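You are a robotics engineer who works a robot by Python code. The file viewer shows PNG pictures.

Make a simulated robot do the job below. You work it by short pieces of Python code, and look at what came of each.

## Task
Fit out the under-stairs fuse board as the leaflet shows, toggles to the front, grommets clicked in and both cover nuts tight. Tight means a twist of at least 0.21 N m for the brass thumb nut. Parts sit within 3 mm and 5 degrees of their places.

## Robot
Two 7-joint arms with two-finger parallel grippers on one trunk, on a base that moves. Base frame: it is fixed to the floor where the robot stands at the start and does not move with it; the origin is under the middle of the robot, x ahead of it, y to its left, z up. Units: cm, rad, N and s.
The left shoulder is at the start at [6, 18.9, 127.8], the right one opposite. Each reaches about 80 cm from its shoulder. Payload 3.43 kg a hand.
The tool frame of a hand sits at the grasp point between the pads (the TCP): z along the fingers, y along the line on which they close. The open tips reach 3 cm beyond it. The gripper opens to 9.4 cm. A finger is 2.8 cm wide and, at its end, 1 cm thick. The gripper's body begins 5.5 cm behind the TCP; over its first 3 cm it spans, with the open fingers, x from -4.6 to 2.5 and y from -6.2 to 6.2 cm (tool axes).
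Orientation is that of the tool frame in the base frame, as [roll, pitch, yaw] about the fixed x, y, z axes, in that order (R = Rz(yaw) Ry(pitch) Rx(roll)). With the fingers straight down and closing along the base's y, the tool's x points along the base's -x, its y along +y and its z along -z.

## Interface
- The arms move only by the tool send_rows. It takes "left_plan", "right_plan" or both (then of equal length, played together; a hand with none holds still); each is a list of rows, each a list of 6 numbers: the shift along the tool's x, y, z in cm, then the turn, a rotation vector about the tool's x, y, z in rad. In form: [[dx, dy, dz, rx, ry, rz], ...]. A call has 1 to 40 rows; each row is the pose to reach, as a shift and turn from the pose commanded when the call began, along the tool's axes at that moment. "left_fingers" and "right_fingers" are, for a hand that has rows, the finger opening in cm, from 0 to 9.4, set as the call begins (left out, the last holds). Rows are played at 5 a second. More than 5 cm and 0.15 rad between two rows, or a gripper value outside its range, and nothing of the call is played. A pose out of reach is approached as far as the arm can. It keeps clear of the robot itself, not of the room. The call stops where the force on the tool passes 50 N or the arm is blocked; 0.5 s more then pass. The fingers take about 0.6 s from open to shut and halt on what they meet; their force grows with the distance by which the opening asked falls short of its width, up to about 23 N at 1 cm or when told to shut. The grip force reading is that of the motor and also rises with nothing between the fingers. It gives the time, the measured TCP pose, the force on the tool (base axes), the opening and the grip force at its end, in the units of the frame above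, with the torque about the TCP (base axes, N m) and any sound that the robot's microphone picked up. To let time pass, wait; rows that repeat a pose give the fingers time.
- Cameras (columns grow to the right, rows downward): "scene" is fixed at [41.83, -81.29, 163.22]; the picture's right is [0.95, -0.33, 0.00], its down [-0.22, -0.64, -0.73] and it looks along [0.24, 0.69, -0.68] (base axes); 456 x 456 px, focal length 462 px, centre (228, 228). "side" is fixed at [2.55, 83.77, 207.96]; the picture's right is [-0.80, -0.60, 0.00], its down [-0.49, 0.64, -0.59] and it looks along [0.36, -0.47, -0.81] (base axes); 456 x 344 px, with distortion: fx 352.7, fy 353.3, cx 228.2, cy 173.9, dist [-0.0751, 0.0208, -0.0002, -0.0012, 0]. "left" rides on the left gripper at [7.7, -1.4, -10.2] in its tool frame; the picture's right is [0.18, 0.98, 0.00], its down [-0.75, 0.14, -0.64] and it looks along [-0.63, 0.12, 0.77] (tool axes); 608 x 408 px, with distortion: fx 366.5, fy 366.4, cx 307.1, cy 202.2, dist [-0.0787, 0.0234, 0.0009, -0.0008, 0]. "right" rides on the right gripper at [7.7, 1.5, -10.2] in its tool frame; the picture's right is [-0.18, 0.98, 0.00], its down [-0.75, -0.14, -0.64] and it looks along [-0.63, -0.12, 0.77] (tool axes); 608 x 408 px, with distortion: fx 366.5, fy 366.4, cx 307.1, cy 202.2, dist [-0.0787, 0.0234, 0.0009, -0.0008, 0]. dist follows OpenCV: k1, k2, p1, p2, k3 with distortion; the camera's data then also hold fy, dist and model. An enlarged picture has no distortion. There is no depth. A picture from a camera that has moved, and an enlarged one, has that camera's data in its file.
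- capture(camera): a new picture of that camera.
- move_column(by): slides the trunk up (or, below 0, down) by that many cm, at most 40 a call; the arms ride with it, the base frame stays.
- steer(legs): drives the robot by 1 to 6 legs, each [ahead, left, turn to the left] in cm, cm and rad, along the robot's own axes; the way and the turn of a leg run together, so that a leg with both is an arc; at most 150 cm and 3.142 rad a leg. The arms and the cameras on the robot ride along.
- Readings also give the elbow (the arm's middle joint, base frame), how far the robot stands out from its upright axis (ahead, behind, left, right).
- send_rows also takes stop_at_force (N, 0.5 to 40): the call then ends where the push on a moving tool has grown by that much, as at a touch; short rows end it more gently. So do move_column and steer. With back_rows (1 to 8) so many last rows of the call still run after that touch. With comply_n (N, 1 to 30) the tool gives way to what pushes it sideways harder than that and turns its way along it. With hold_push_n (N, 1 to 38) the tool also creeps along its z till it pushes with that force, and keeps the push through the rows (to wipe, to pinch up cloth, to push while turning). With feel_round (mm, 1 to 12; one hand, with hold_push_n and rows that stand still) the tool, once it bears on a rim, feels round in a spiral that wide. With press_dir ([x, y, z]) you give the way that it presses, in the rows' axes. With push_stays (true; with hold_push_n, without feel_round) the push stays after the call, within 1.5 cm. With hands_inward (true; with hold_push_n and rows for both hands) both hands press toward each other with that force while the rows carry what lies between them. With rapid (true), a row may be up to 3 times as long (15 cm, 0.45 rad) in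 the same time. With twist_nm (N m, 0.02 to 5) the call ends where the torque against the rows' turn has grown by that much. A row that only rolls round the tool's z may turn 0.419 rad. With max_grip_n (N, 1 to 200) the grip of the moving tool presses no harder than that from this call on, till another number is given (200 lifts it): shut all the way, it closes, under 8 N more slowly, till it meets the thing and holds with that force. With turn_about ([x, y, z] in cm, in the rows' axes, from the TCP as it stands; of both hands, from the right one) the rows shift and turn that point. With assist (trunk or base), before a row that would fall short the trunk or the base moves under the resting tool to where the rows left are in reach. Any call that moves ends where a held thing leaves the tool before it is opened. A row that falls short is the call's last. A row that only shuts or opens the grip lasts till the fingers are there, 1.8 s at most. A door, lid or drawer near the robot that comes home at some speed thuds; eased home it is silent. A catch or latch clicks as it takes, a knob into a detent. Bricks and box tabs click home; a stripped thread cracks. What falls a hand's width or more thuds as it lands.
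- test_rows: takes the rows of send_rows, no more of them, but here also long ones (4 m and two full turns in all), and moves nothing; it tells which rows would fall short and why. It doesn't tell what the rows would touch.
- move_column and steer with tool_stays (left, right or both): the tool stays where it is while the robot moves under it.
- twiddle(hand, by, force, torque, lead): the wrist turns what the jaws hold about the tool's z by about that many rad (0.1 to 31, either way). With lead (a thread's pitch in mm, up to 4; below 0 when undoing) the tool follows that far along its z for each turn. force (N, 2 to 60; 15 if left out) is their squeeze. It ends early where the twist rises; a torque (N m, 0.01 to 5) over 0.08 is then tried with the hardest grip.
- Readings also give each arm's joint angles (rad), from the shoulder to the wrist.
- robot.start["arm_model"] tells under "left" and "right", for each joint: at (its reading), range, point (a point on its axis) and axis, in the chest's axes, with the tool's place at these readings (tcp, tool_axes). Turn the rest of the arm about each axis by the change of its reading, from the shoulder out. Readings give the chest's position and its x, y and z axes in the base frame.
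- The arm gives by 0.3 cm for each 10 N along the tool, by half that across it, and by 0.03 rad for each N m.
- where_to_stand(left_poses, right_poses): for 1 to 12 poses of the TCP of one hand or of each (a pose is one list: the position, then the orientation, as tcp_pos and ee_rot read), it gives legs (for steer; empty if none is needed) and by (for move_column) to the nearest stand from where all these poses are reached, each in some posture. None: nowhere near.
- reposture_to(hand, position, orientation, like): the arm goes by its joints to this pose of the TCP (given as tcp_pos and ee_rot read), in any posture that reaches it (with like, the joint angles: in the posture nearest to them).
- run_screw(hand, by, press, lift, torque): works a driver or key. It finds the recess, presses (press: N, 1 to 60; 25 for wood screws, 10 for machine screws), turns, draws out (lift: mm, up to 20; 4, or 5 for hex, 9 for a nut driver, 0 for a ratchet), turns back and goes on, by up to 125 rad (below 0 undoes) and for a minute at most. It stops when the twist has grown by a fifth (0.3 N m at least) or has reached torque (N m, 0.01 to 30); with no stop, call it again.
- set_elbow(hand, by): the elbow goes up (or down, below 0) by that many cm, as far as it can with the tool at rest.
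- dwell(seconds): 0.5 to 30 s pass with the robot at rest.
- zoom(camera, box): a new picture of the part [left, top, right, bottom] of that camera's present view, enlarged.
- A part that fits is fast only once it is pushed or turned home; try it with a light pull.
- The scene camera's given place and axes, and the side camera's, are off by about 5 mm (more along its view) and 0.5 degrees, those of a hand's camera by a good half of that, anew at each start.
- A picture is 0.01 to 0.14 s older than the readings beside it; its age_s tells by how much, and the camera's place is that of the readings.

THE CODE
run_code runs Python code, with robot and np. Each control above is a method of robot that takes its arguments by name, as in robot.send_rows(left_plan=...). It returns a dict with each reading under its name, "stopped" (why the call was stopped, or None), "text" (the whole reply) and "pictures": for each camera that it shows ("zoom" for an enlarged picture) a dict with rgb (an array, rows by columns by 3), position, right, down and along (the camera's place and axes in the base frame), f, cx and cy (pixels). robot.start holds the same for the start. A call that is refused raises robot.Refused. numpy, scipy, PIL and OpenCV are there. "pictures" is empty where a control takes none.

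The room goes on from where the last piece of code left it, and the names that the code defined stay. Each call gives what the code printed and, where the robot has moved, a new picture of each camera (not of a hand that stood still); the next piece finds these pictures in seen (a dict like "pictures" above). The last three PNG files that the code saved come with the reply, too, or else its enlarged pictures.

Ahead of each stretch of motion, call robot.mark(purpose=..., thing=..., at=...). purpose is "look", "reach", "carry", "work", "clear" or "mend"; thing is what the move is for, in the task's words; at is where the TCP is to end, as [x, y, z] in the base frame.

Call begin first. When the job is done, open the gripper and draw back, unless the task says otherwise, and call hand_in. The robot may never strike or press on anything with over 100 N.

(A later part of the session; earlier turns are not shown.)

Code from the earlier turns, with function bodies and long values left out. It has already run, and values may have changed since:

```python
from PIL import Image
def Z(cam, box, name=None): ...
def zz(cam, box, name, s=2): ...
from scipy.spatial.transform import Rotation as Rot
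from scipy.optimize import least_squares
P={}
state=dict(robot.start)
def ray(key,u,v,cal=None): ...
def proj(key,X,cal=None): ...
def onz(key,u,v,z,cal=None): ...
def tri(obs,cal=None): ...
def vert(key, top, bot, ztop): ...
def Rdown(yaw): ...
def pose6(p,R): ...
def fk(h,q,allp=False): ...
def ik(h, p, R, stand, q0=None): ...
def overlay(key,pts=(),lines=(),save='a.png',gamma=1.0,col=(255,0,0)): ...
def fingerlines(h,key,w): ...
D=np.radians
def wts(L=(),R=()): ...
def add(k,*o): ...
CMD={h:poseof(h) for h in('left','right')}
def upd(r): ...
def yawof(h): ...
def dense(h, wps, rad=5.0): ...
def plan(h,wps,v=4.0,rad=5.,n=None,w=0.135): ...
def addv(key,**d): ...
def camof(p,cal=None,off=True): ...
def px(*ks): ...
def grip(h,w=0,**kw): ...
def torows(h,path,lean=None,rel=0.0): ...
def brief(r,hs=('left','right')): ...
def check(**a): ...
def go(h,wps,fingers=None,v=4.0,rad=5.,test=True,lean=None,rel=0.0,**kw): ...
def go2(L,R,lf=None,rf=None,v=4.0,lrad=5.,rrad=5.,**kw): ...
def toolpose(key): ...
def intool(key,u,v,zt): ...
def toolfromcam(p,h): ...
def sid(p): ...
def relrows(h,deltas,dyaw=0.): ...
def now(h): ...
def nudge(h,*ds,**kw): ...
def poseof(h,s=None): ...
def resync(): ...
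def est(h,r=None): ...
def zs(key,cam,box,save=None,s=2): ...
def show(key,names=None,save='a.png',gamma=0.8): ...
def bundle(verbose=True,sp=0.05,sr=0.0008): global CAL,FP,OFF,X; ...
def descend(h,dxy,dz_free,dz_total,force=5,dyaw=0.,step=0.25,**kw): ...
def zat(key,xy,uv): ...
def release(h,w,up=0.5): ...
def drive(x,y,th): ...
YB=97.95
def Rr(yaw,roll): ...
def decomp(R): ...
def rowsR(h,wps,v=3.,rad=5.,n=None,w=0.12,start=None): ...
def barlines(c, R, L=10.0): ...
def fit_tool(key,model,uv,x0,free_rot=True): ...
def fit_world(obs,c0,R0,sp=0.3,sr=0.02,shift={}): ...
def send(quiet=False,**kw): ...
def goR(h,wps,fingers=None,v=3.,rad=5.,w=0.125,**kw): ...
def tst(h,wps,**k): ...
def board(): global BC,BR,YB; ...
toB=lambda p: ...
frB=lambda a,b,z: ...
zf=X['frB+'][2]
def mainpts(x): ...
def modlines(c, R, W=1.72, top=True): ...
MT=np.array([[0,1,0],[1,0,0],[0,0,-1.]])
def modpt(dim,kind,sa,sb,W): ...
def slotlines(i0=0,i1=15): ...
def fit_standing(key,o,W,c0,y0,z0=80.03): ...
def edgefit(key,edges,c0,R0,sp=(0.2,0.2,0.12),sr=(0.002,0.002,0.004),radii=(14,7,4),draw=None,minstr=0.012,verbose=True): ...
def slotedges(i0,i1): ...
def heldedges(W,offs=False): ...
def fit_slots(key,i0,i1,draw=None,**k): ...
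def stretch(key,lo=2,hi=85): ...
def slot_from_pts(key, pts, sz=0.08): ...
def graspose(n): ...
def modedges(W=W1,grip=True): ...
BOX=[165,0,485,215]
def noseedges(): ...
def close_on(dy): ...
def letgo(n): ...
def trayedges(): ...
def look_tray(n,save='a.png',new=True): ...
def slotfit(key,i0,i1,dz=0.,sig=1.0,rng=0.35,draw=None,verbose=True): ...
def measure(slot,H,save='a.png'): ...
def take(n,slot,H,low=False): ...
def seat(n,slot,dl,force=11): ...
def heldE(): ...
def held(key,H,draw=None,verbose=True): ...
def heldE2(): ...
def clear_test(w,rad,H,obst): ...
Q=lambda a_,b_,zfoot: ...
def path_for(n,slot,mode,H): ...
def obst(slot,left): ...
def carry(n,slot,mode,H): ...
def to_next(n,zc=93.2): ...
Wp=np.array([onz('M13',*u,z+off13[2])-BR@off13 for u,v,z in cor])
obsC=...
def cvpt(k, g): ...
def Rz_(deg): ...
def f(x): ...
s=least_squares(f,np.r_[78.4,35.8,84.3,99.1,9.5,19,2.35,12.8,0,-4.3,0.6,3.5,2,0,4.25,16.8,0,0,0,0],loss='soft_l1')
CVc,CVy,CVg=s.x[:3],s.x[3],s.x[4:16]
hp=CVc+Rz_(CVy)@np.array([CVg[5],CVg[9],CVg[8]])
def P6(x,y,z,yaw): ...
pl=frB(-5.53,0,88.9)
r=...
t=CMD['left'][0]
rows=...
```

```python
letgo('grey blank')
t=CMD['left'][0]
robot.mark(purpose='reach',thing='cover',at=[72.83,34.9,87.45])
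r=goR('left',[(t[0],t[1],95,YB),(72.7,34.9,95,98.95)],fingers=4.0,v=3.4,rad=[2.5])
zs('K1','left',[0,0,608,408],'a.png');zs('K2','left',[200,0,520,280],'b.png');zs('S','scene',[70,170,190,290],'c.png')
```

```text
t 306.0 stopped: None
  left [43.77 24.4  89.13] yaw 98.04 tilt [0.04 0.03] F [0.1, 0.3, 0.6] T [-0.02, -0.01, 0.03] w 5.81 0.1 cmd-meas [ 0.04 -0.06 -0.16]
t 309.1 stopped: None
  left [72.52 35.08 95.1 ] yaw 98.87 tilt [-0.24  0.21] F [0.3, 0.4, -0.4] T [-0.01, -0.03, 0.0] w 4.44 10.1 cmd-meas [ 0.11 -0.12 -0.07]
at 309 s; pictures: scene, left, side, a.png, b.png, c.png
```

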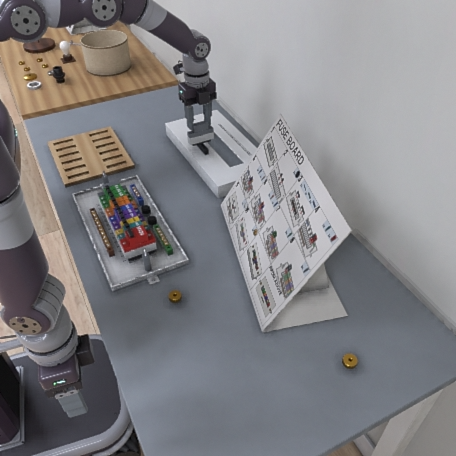

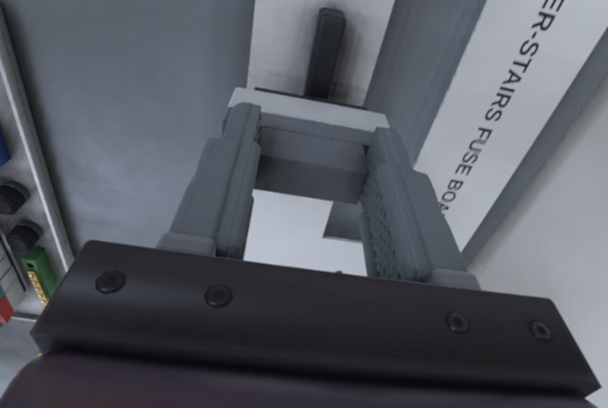

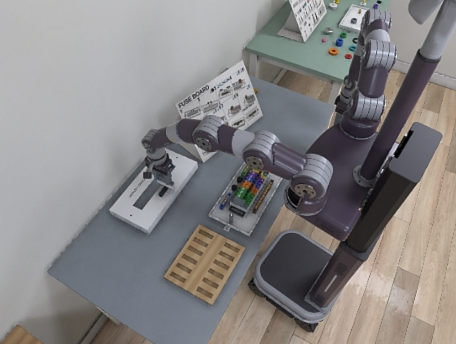

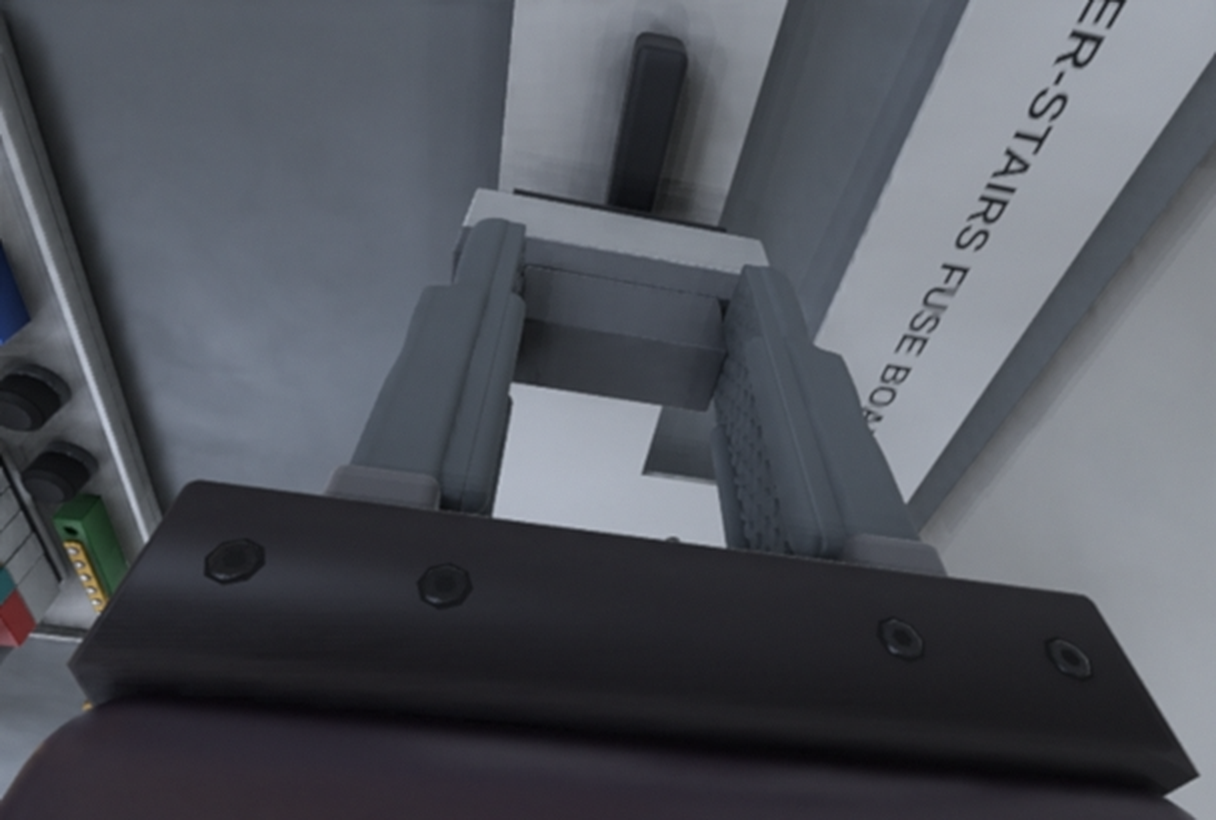

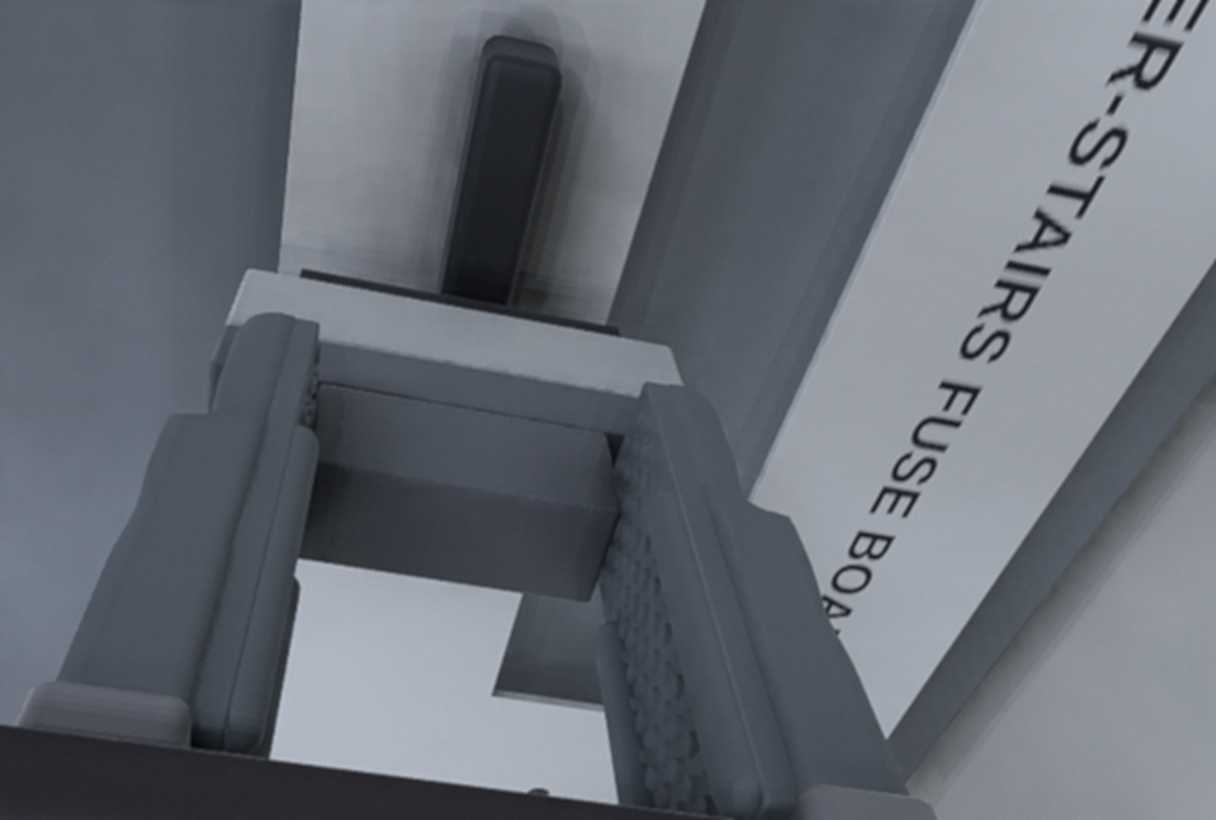

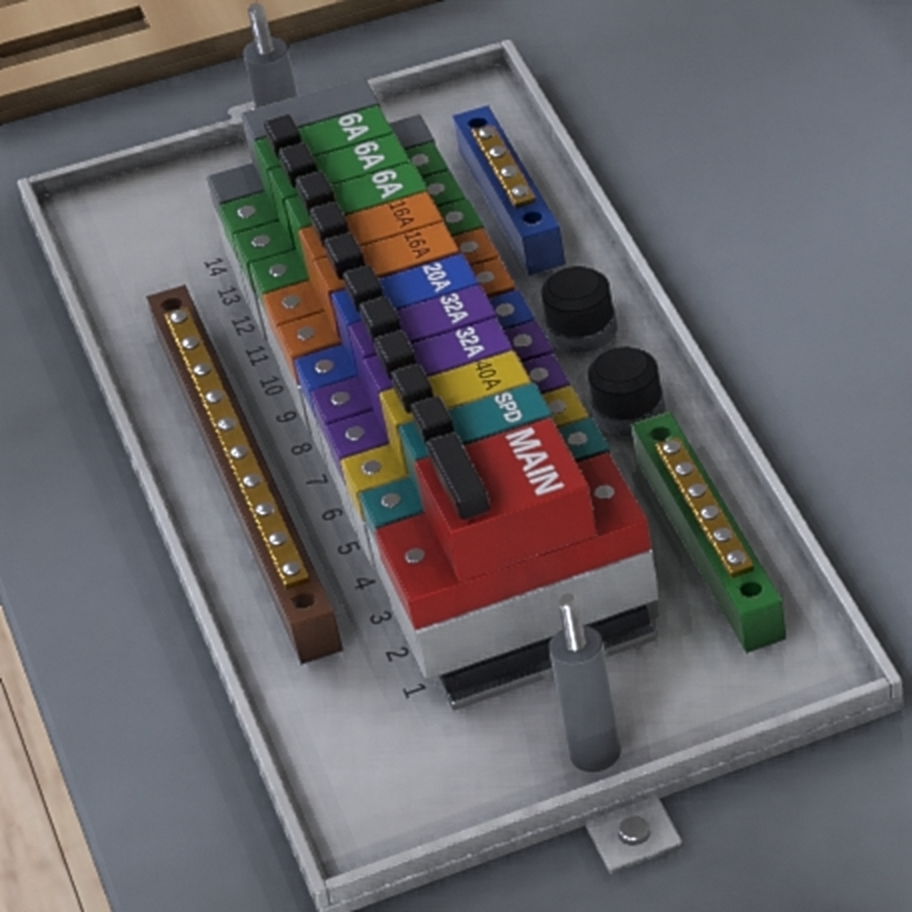

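```python
zs('K3','left',BOX);c,R,h=held('K3',np.array([-0.7,0,7.7]));print(h,np.degrees(Rot.from_matrix((toolpose('K3')[1]@MT).T@R).as_rotvec()))
zs('K4','left',[260,200,380,280]);zs('K5','left',[270,0,390,80])
H=h.copy();assert abs(h[2]-7.7)<0.5
Q=lambda a_,b_,zfoot:tuple(frB(a_-H[1],b_-H[0],zfoot+H[2]))+(YB,)
w=[Q(20,14.5,87.6),Q(7,12.5,85.0),Q(0,12.2,84.0),Q(0,12.05,zf+0.75)];rad=[4,4,1.2]
clear_test(w,rad,H,obst(14,[]))
robot.mark(purpose='mend',thing='grey blank module',at=[float(v) for v in Q(0,11.7,80.95)[:3]])
r=goR('left',w,fingers=0,v=2.4,rad=rad)
zs('M','left',BOX);im=overlay('M',save=None,gamma=0.7);c,R,h=held('M',H,draw=im);Image.fromarray(im).save('a.png');print(h,toB(c),np.degrees(Rot.from_matrix(BR.T@R).as_rotvec()))
```

```text
fit K3 n 13 of 13 med 0.13 out 1 shift [ 0.01 -0.16 -0.5 ] [ 0.17 -0.01 -0.01]
[-0.86 -0.01  8.2 ] [ 0.16 -0.04 -0.01]
stud 2.73; prev 0.47; barB 0.6; barF 1.6; t 312.9 stopped: None
  left [43.85 24.75 90.37] yaw 97.92 tilt [0.06 0.  ] F [0.5, -0.3, -0.4] T [0.0, 0.01, 0.0] w 4.39 22.5 cmd-meas [-0.11 -0.02  0.06]
  fit M n 13 of 13 med 0.23 out 0 shift [-0.01  0.02  0.04] [ 0.31 -0.03 -0.01]
[-0.84 -0.02  8.16] [ 0.21 12.02 82.21] [ 0.29 -0.17 -0.08]
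at 313 s; pictures: scene, left, side, a.png
```

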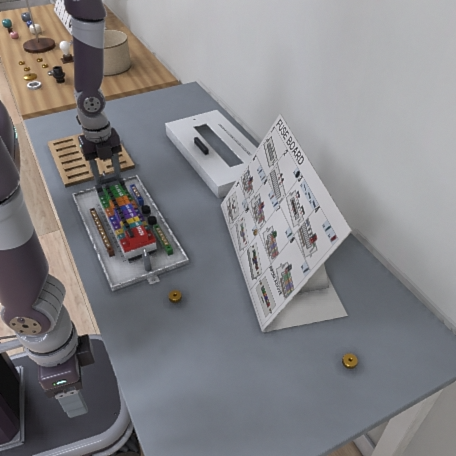

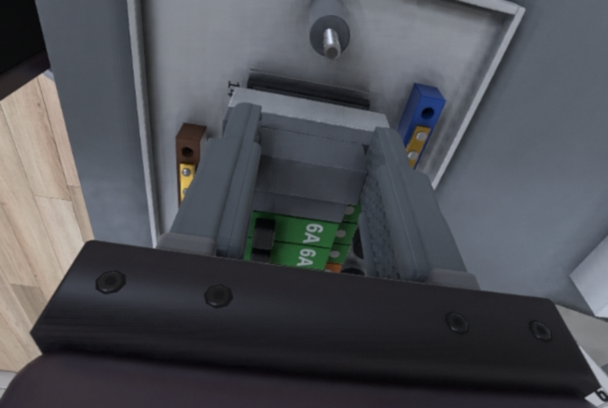

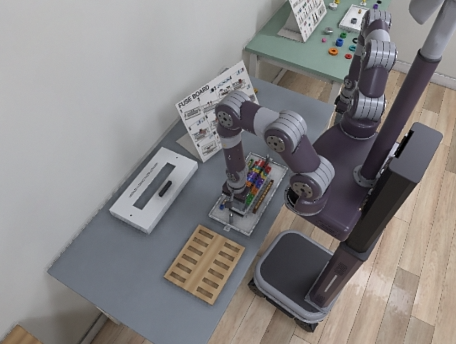

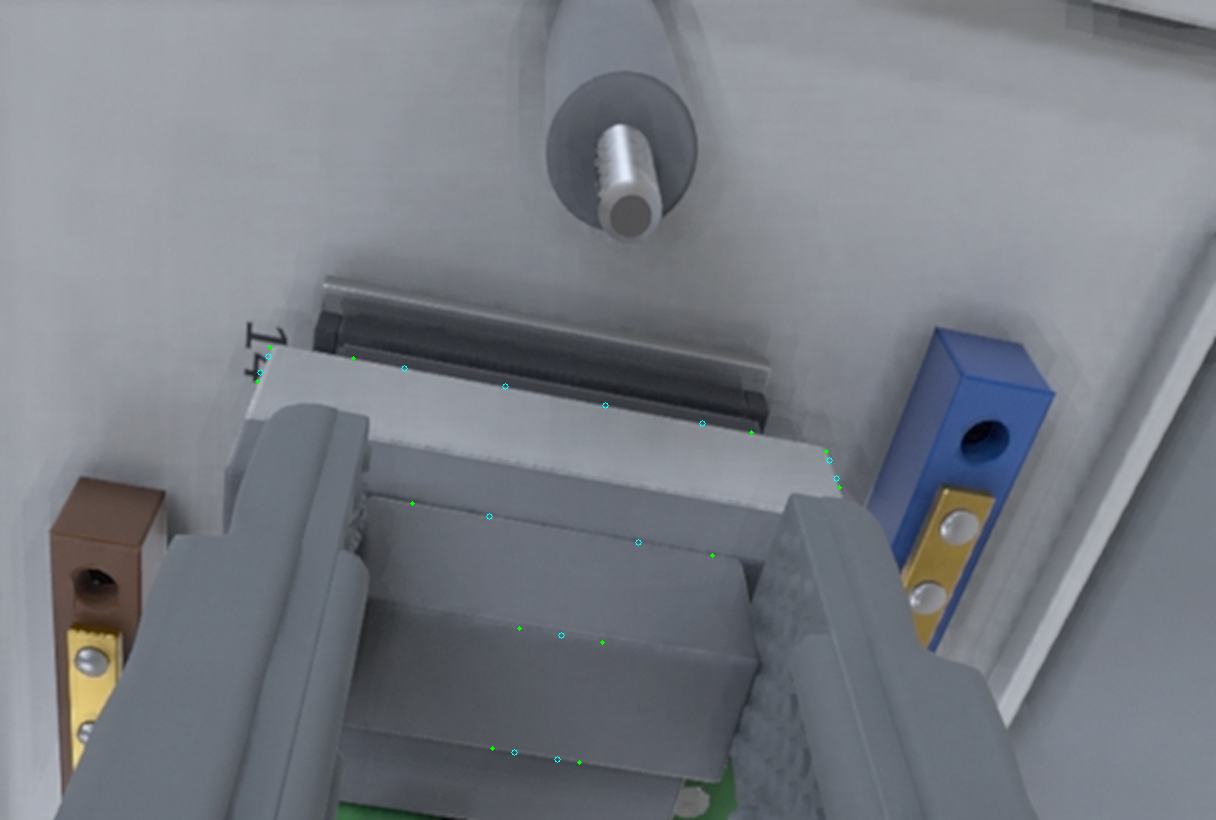

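```python
V=np.array([(325,278),(769,367),(937,327),(962,376),(1054,393),(51,532),(142,548),(81,478),(165,491)],float)
dz=toolpose('M')[0][2]-P['M']['cmd'][0][2]+0.07
s=least_squares(lambda x:np.r_[(proj('M',Wp+BR@x)-V).ravel()/1.5,(x[2]-dz)/0.1],[0,0,dz]);dl=np.array([0,11.7,zf])+s.x-toB(c);print(dz,s.x,np.abs(s.fun).max(),'delta',dl)
assert np.abs(s.fun).max()<3.5 and abs(dl[0])<0.3 and -0.6<dl[1]<-0.1
_m=robot.mark
d=BR@np.array([dl[0]-0.01,dl[1]+0.04,0]);z0=CMD['left'][0][2];dep=-dl[2]+0.56
robot.mark(purpose='mend',thing='grey blank module',at=[float(v) for v in CMD['left'][0]+d+[0,0,-dep]])
r=descend('left',d[:2],max(0.3,-dl[2]-0.15),dep+0.7,force=11,step=0.3)
print('sank',z0-poseof('left')[0][2],'of',dep,toB(poseof('left')[0]))
zs('M2','left',[165,0,485,275],'b.png')
```

```text
0.015067249054631027 [ 0.13 -0.05  0.07] 1.3750852927668877 delta [-0.08 -0.37 -0.63]
t 314.9 stopped: stopped in row 7 (left hand): the force on the tool changed by as much as was asked; the commanded pose now lies on the row's line, as far along as the tool got
  left [43.74 24.28 89.31] yaw 97.91 tilt [-0.    0.18] F [0.7, 1.9, 2.2] T [0.1, 0.04, 0.03] w 4.39 22.3 cmd-meas [0. 0. 0.]
  > stopped in row 7 (left hand): the force on the tool changed by as much as was asked; the commanded pose now lies on the row's line, as far along as the tool got
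sank 1.1207622134098898 of 1.1907151810417083 [-0.01 12.47 89.31]
at 315 s; pictures: scene, left, side, b.png
```

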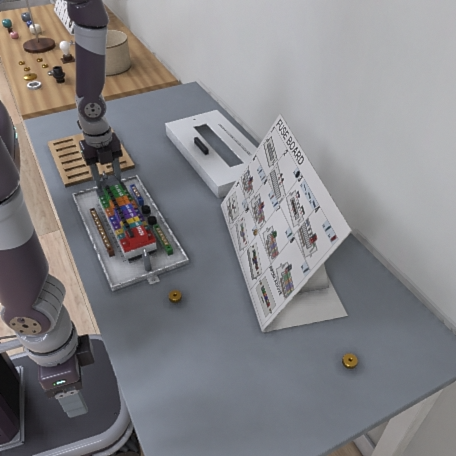

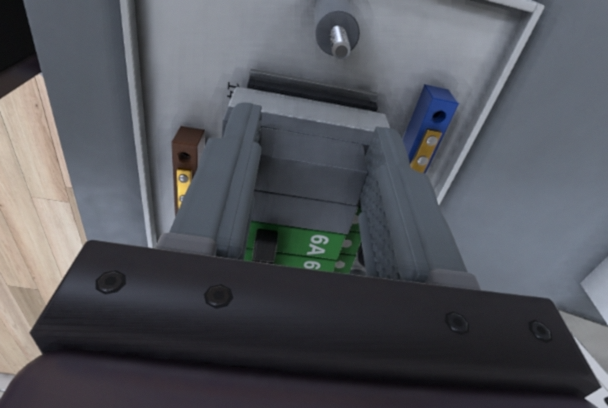

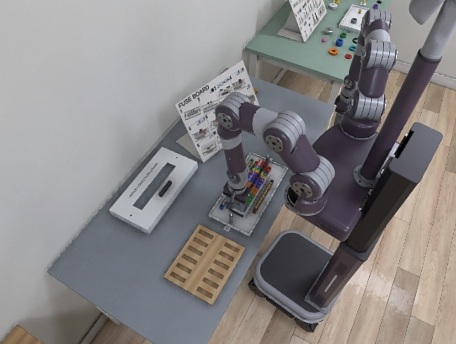

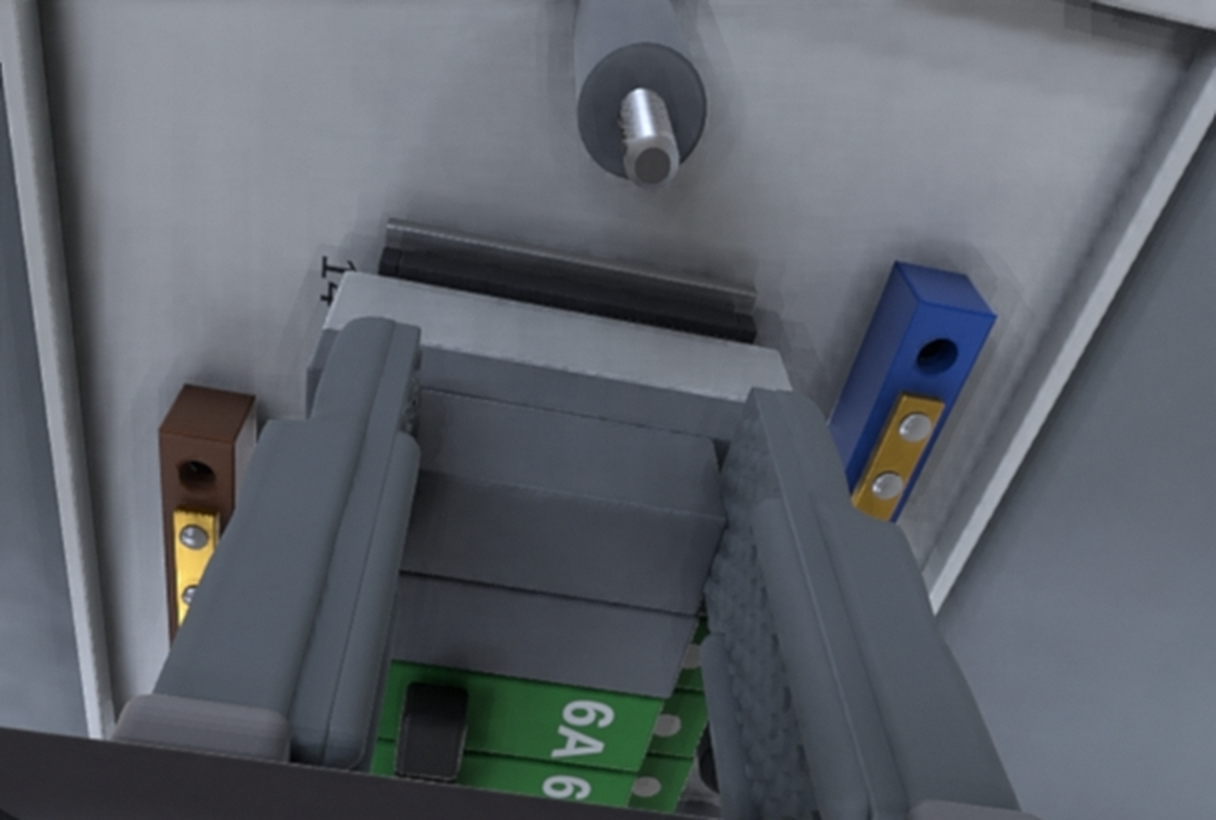

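```python
def cvlines(c,R,g):
    T=lambda k:c+R@cvpt(k,g)
    L=[[T(k) for k in('F+','B+','B-','F-','F+')],[T(k) for k in('wF+','wB+','wB-','wF-','wF+')],[T(k) for k in('htF+','htB+','htB-','htF-','htF+')],[T(k) for k in('hbF+','hbB+','hbB-','hbF-','hbF+')]]
    out=[]
    for l in L:
        for p,q in zip(l[:-1],l[1:]): out.append([p+(q-p)*t for t in np.linspace(0,1,12)])
    for sb in'+-': out.append([T('H'+sb)+0.45*np.array([np.cos(t),np.sin(t),0]) for t in np.linspace(0,2*np.pi,20)])
    return out
def vis(key,L):
    p=P[key];o=np.array(p['position']);al=np.array(p['along']);return [[q for q in l if (q-o)@al>4] for l in L if sum((q-o)@al>4 for q in l)>1]
L=cvlines(CVc,Rz_(CVy),CVg)
overlay('K2',lines=vis('K2',L),save='a.png',gamma=0.7);overlay('K4',lines=vis('K4',L),save='b.png',gamma=0.7);overlay('K5',lines=vis('K5',L),save='c.png',gamma=0.6);
```

```text
at 315 s; pictures: a.png, b.png, c.png
```

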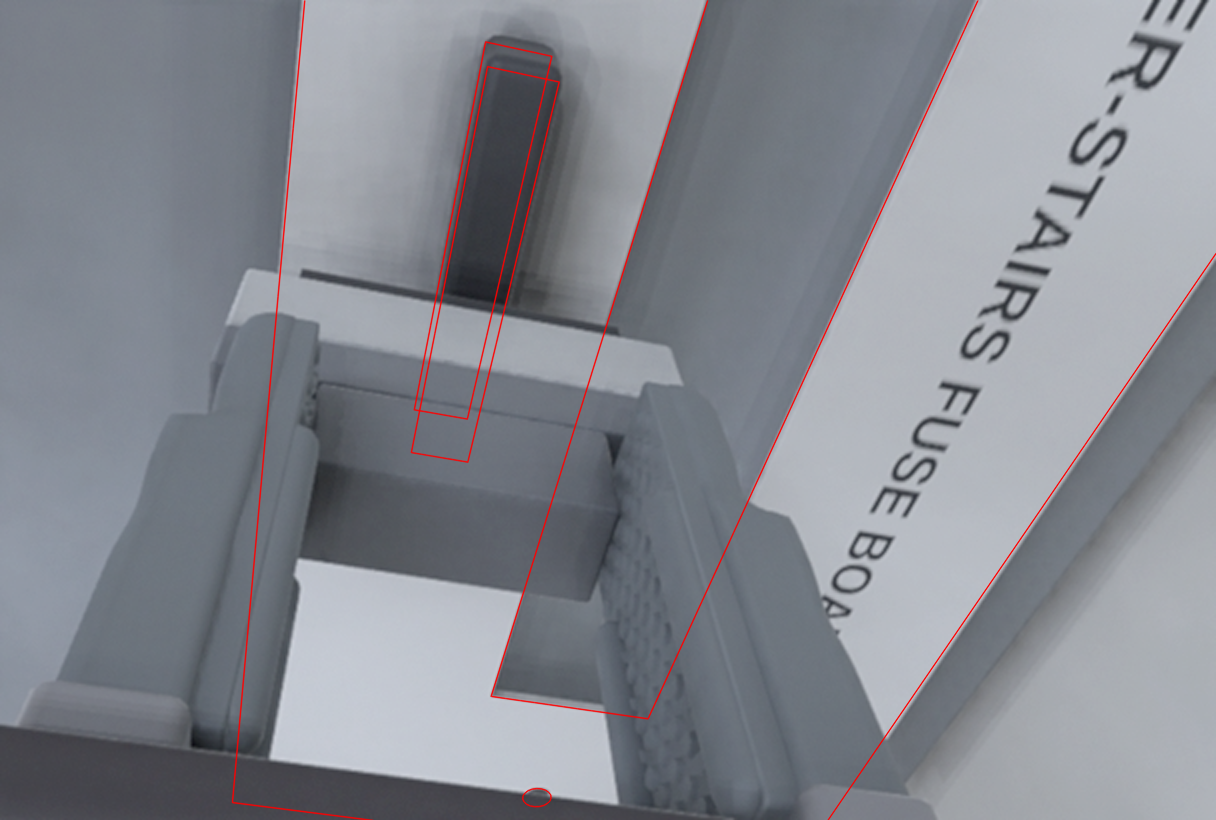

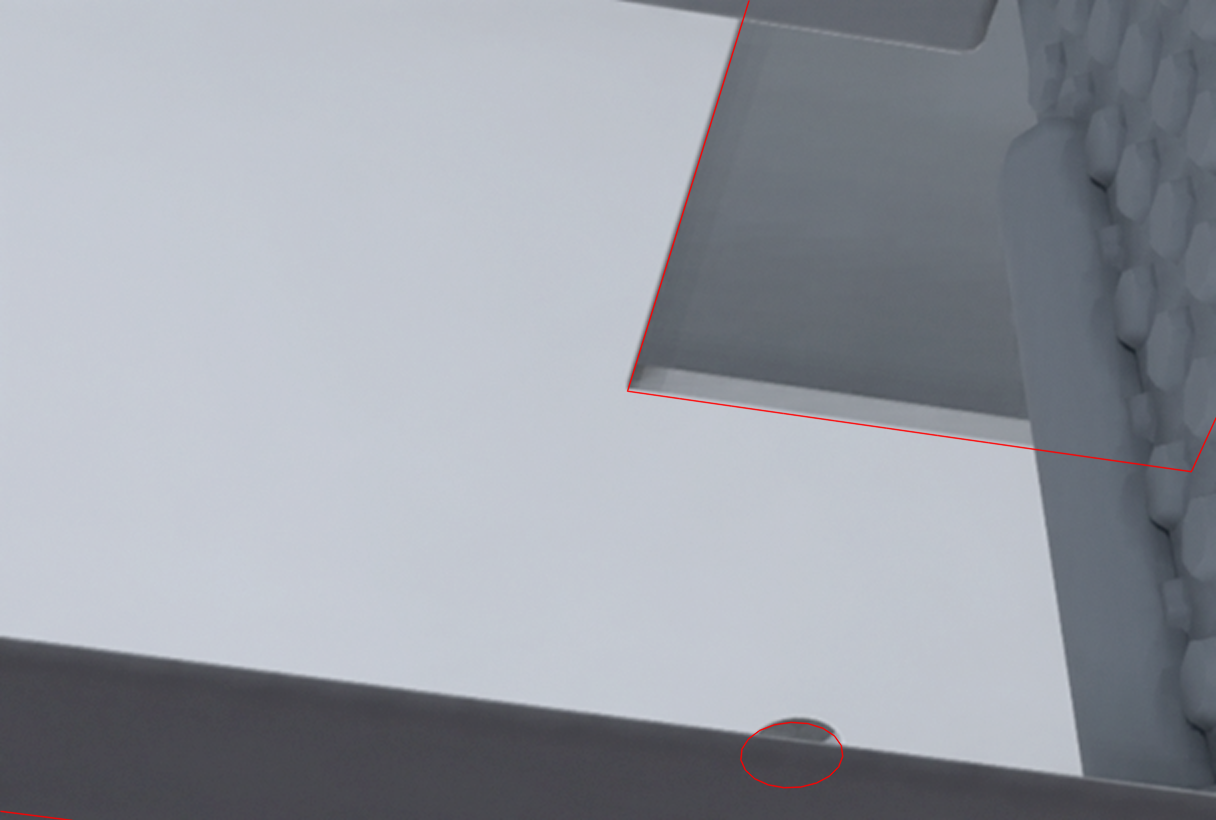

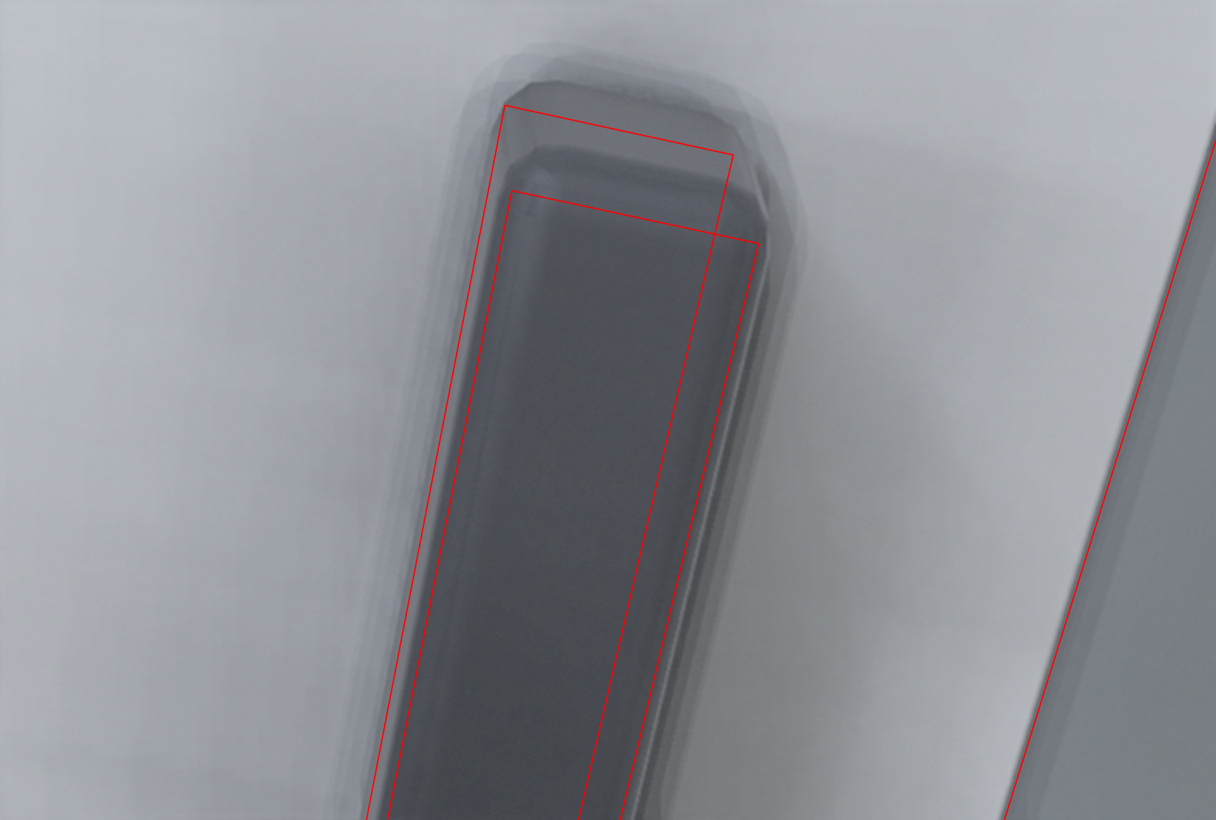

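```python
letgo('grey blank')
t=CMD['left'][0];hp=np.array([72.85,34.95,87.43])
robot.mark(purpose='reach',thing='cover',at=[float(v) for v in hp])
r=goR('left',[(t[0],t[1],94,YB),(hp[0]-0.1,hp[1],92.5,98.95),(hp[0],hp[1],hp[2],98.95)],v=3.4,rad=[2.0,2.5])
zs('K6','left',[0,0,608,408],'a.png');print(state['left_joint angles'])
overlay('K6',lines=vis('K6',cvlines(CVc+[0,0.05,0],Rz_(CVy),CVg)),save='a.png',gamma=0.7);zs('S','scene',[70,170,190,290],'c.png')
```

```text
t 315.5 stopped: None
  left [43.69 24.27 89.77] yaw 97.97 tilt [-0.16 -0.19] F [-0.1, 0.7, 0.5] T [-0.01, -0.01, 0.03] w 5.8 0.1 cmd-meas [ 0.04  0.01 -0.01]
t 318.8 stopped: None
  left [72.76 35.15 87.37] yaw 98.89 tilt [ 0.01 -0.16] F [0.7, -0.2, 0.5] T [0.02, 0.0, 0.05] w 5.8 0.0 cmd-meas [ 0.06 -0.13  0.04]
[0.222, 1.646, -0.04, 0.616, 0.003, 0.92, -1.628]
at 319 s; pictures: scene, left, side, a.png, c.png
```

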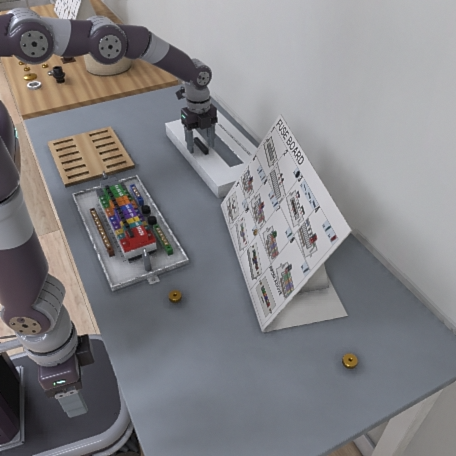

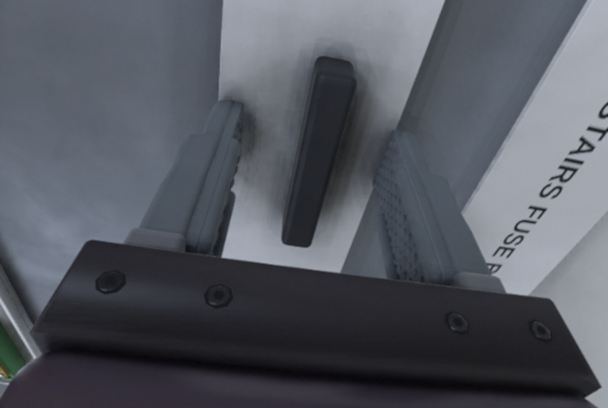

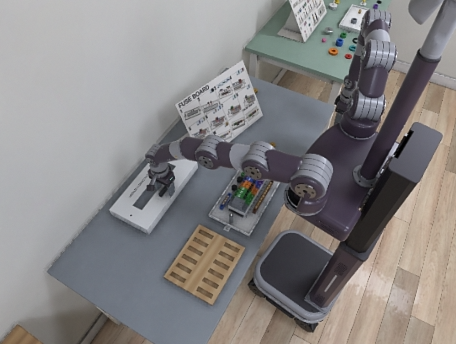

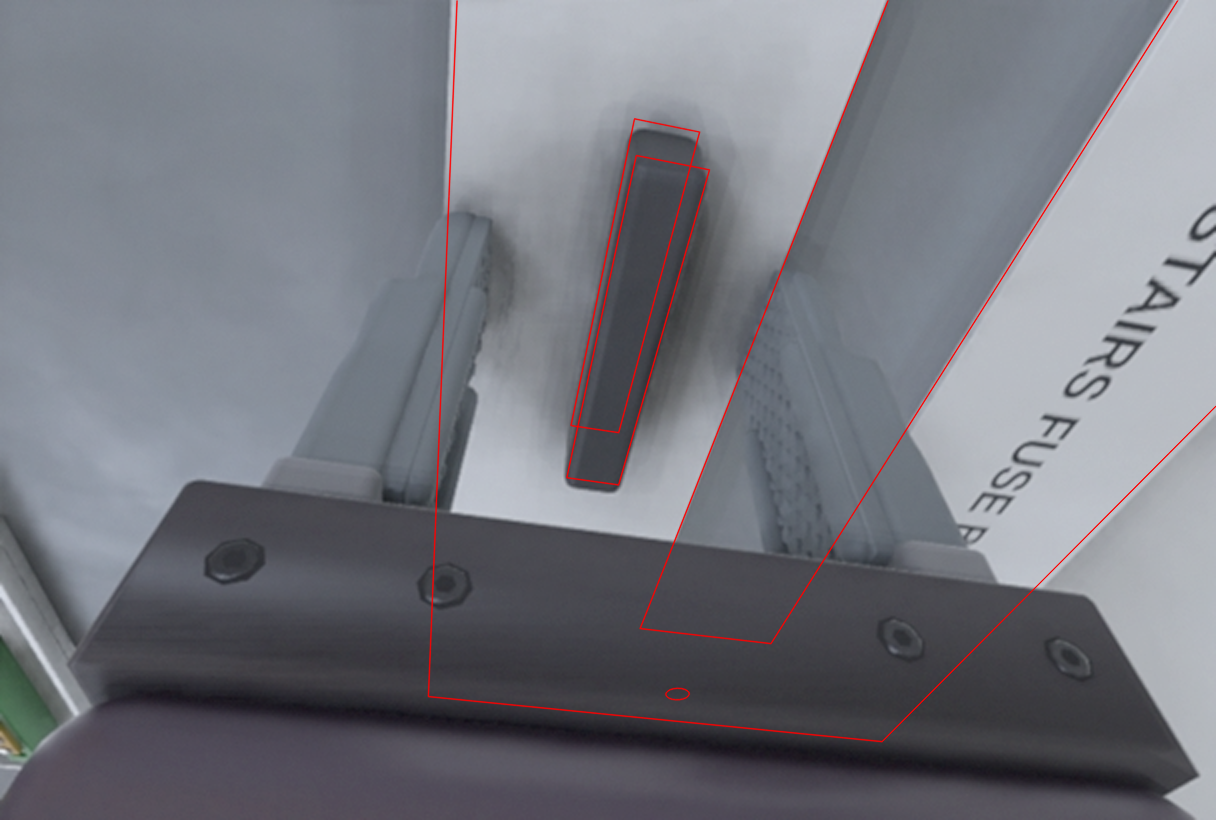

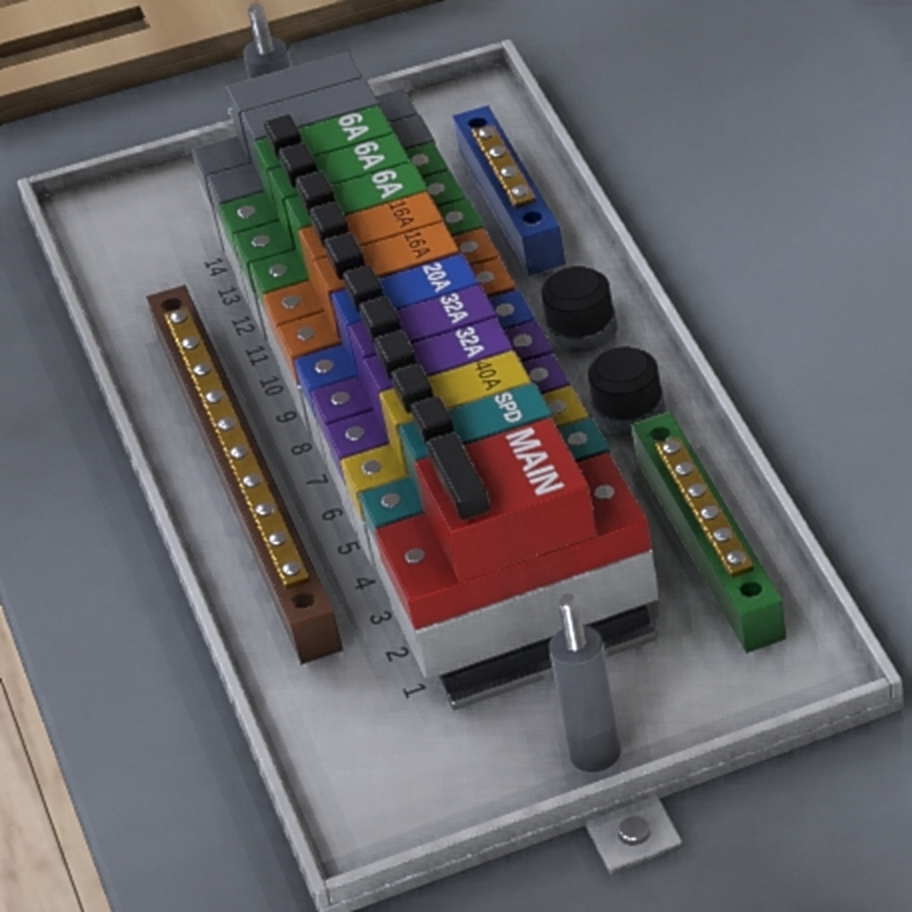

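```python
zs('K7','left',[230,30,450,270]);zs('K8','left',[400,0,608,290])
robot.mark(purpose='reach',thing='cover',at=[72.85,34.8,87.4])
r=send(left_plan=[[-0.2,0.03,0,0,0,0],[-0.25,0.03,0,0,0,0],[-0.25,0.03,0,0,0,0]],left_fingers=0)
if state['left_finger_force']<15 or state['left_width']>1.6: r=grip('left')
zs('K9','left',[0,0,608,408])
assert 1.0<state['left_width']<1.6
robot.mark(purpose='carry',thing='cover',at=[float(v) for v in frB(-5.5,0,88.9)])
r=nudge('left',(0,0,0.3),(0,0,0.9),(-0.1,0,1.7),(-0.3,0,2.3),(-0.4,0,2.5),(-0.4,0,2.5),(-0.4,0,2.5))
zs('K10','left',[0,0,608,408],'a.png');zs('C2','scene',[160,90,270,200],'b.png');zs('SC2','side',[105,140,205,240],'c.png')
```

```text
t 319.5 stopped: None
  left [72.92 34.77 87.3 ] yaw 98.87 tilt [-0.05 -0.06] F [0.5, 1.8, 1.7] T [-0.11, -0.17, -0.04] w 1.37 23.0 cmd-meas [-0.03  0.01  0.11]
t 321.0 stopped: None
  left [72.3  34.84 89.93] yaw 98.84 tilt [-0.49 -0.09] F [-0.2, -0.4, -3.9] T [-0.02, 0.19, 0.01] w 1.37 23.6 cmd-meas [ 0.19 -0.06 -0.02]
  > left_mean force: [0.01, -0.56, -3.43]
  > right_mean force: [-0.34, -0.2, 0.54]
at 321 s; pictures: scene, left, side, a.png, b.png, c.png
```

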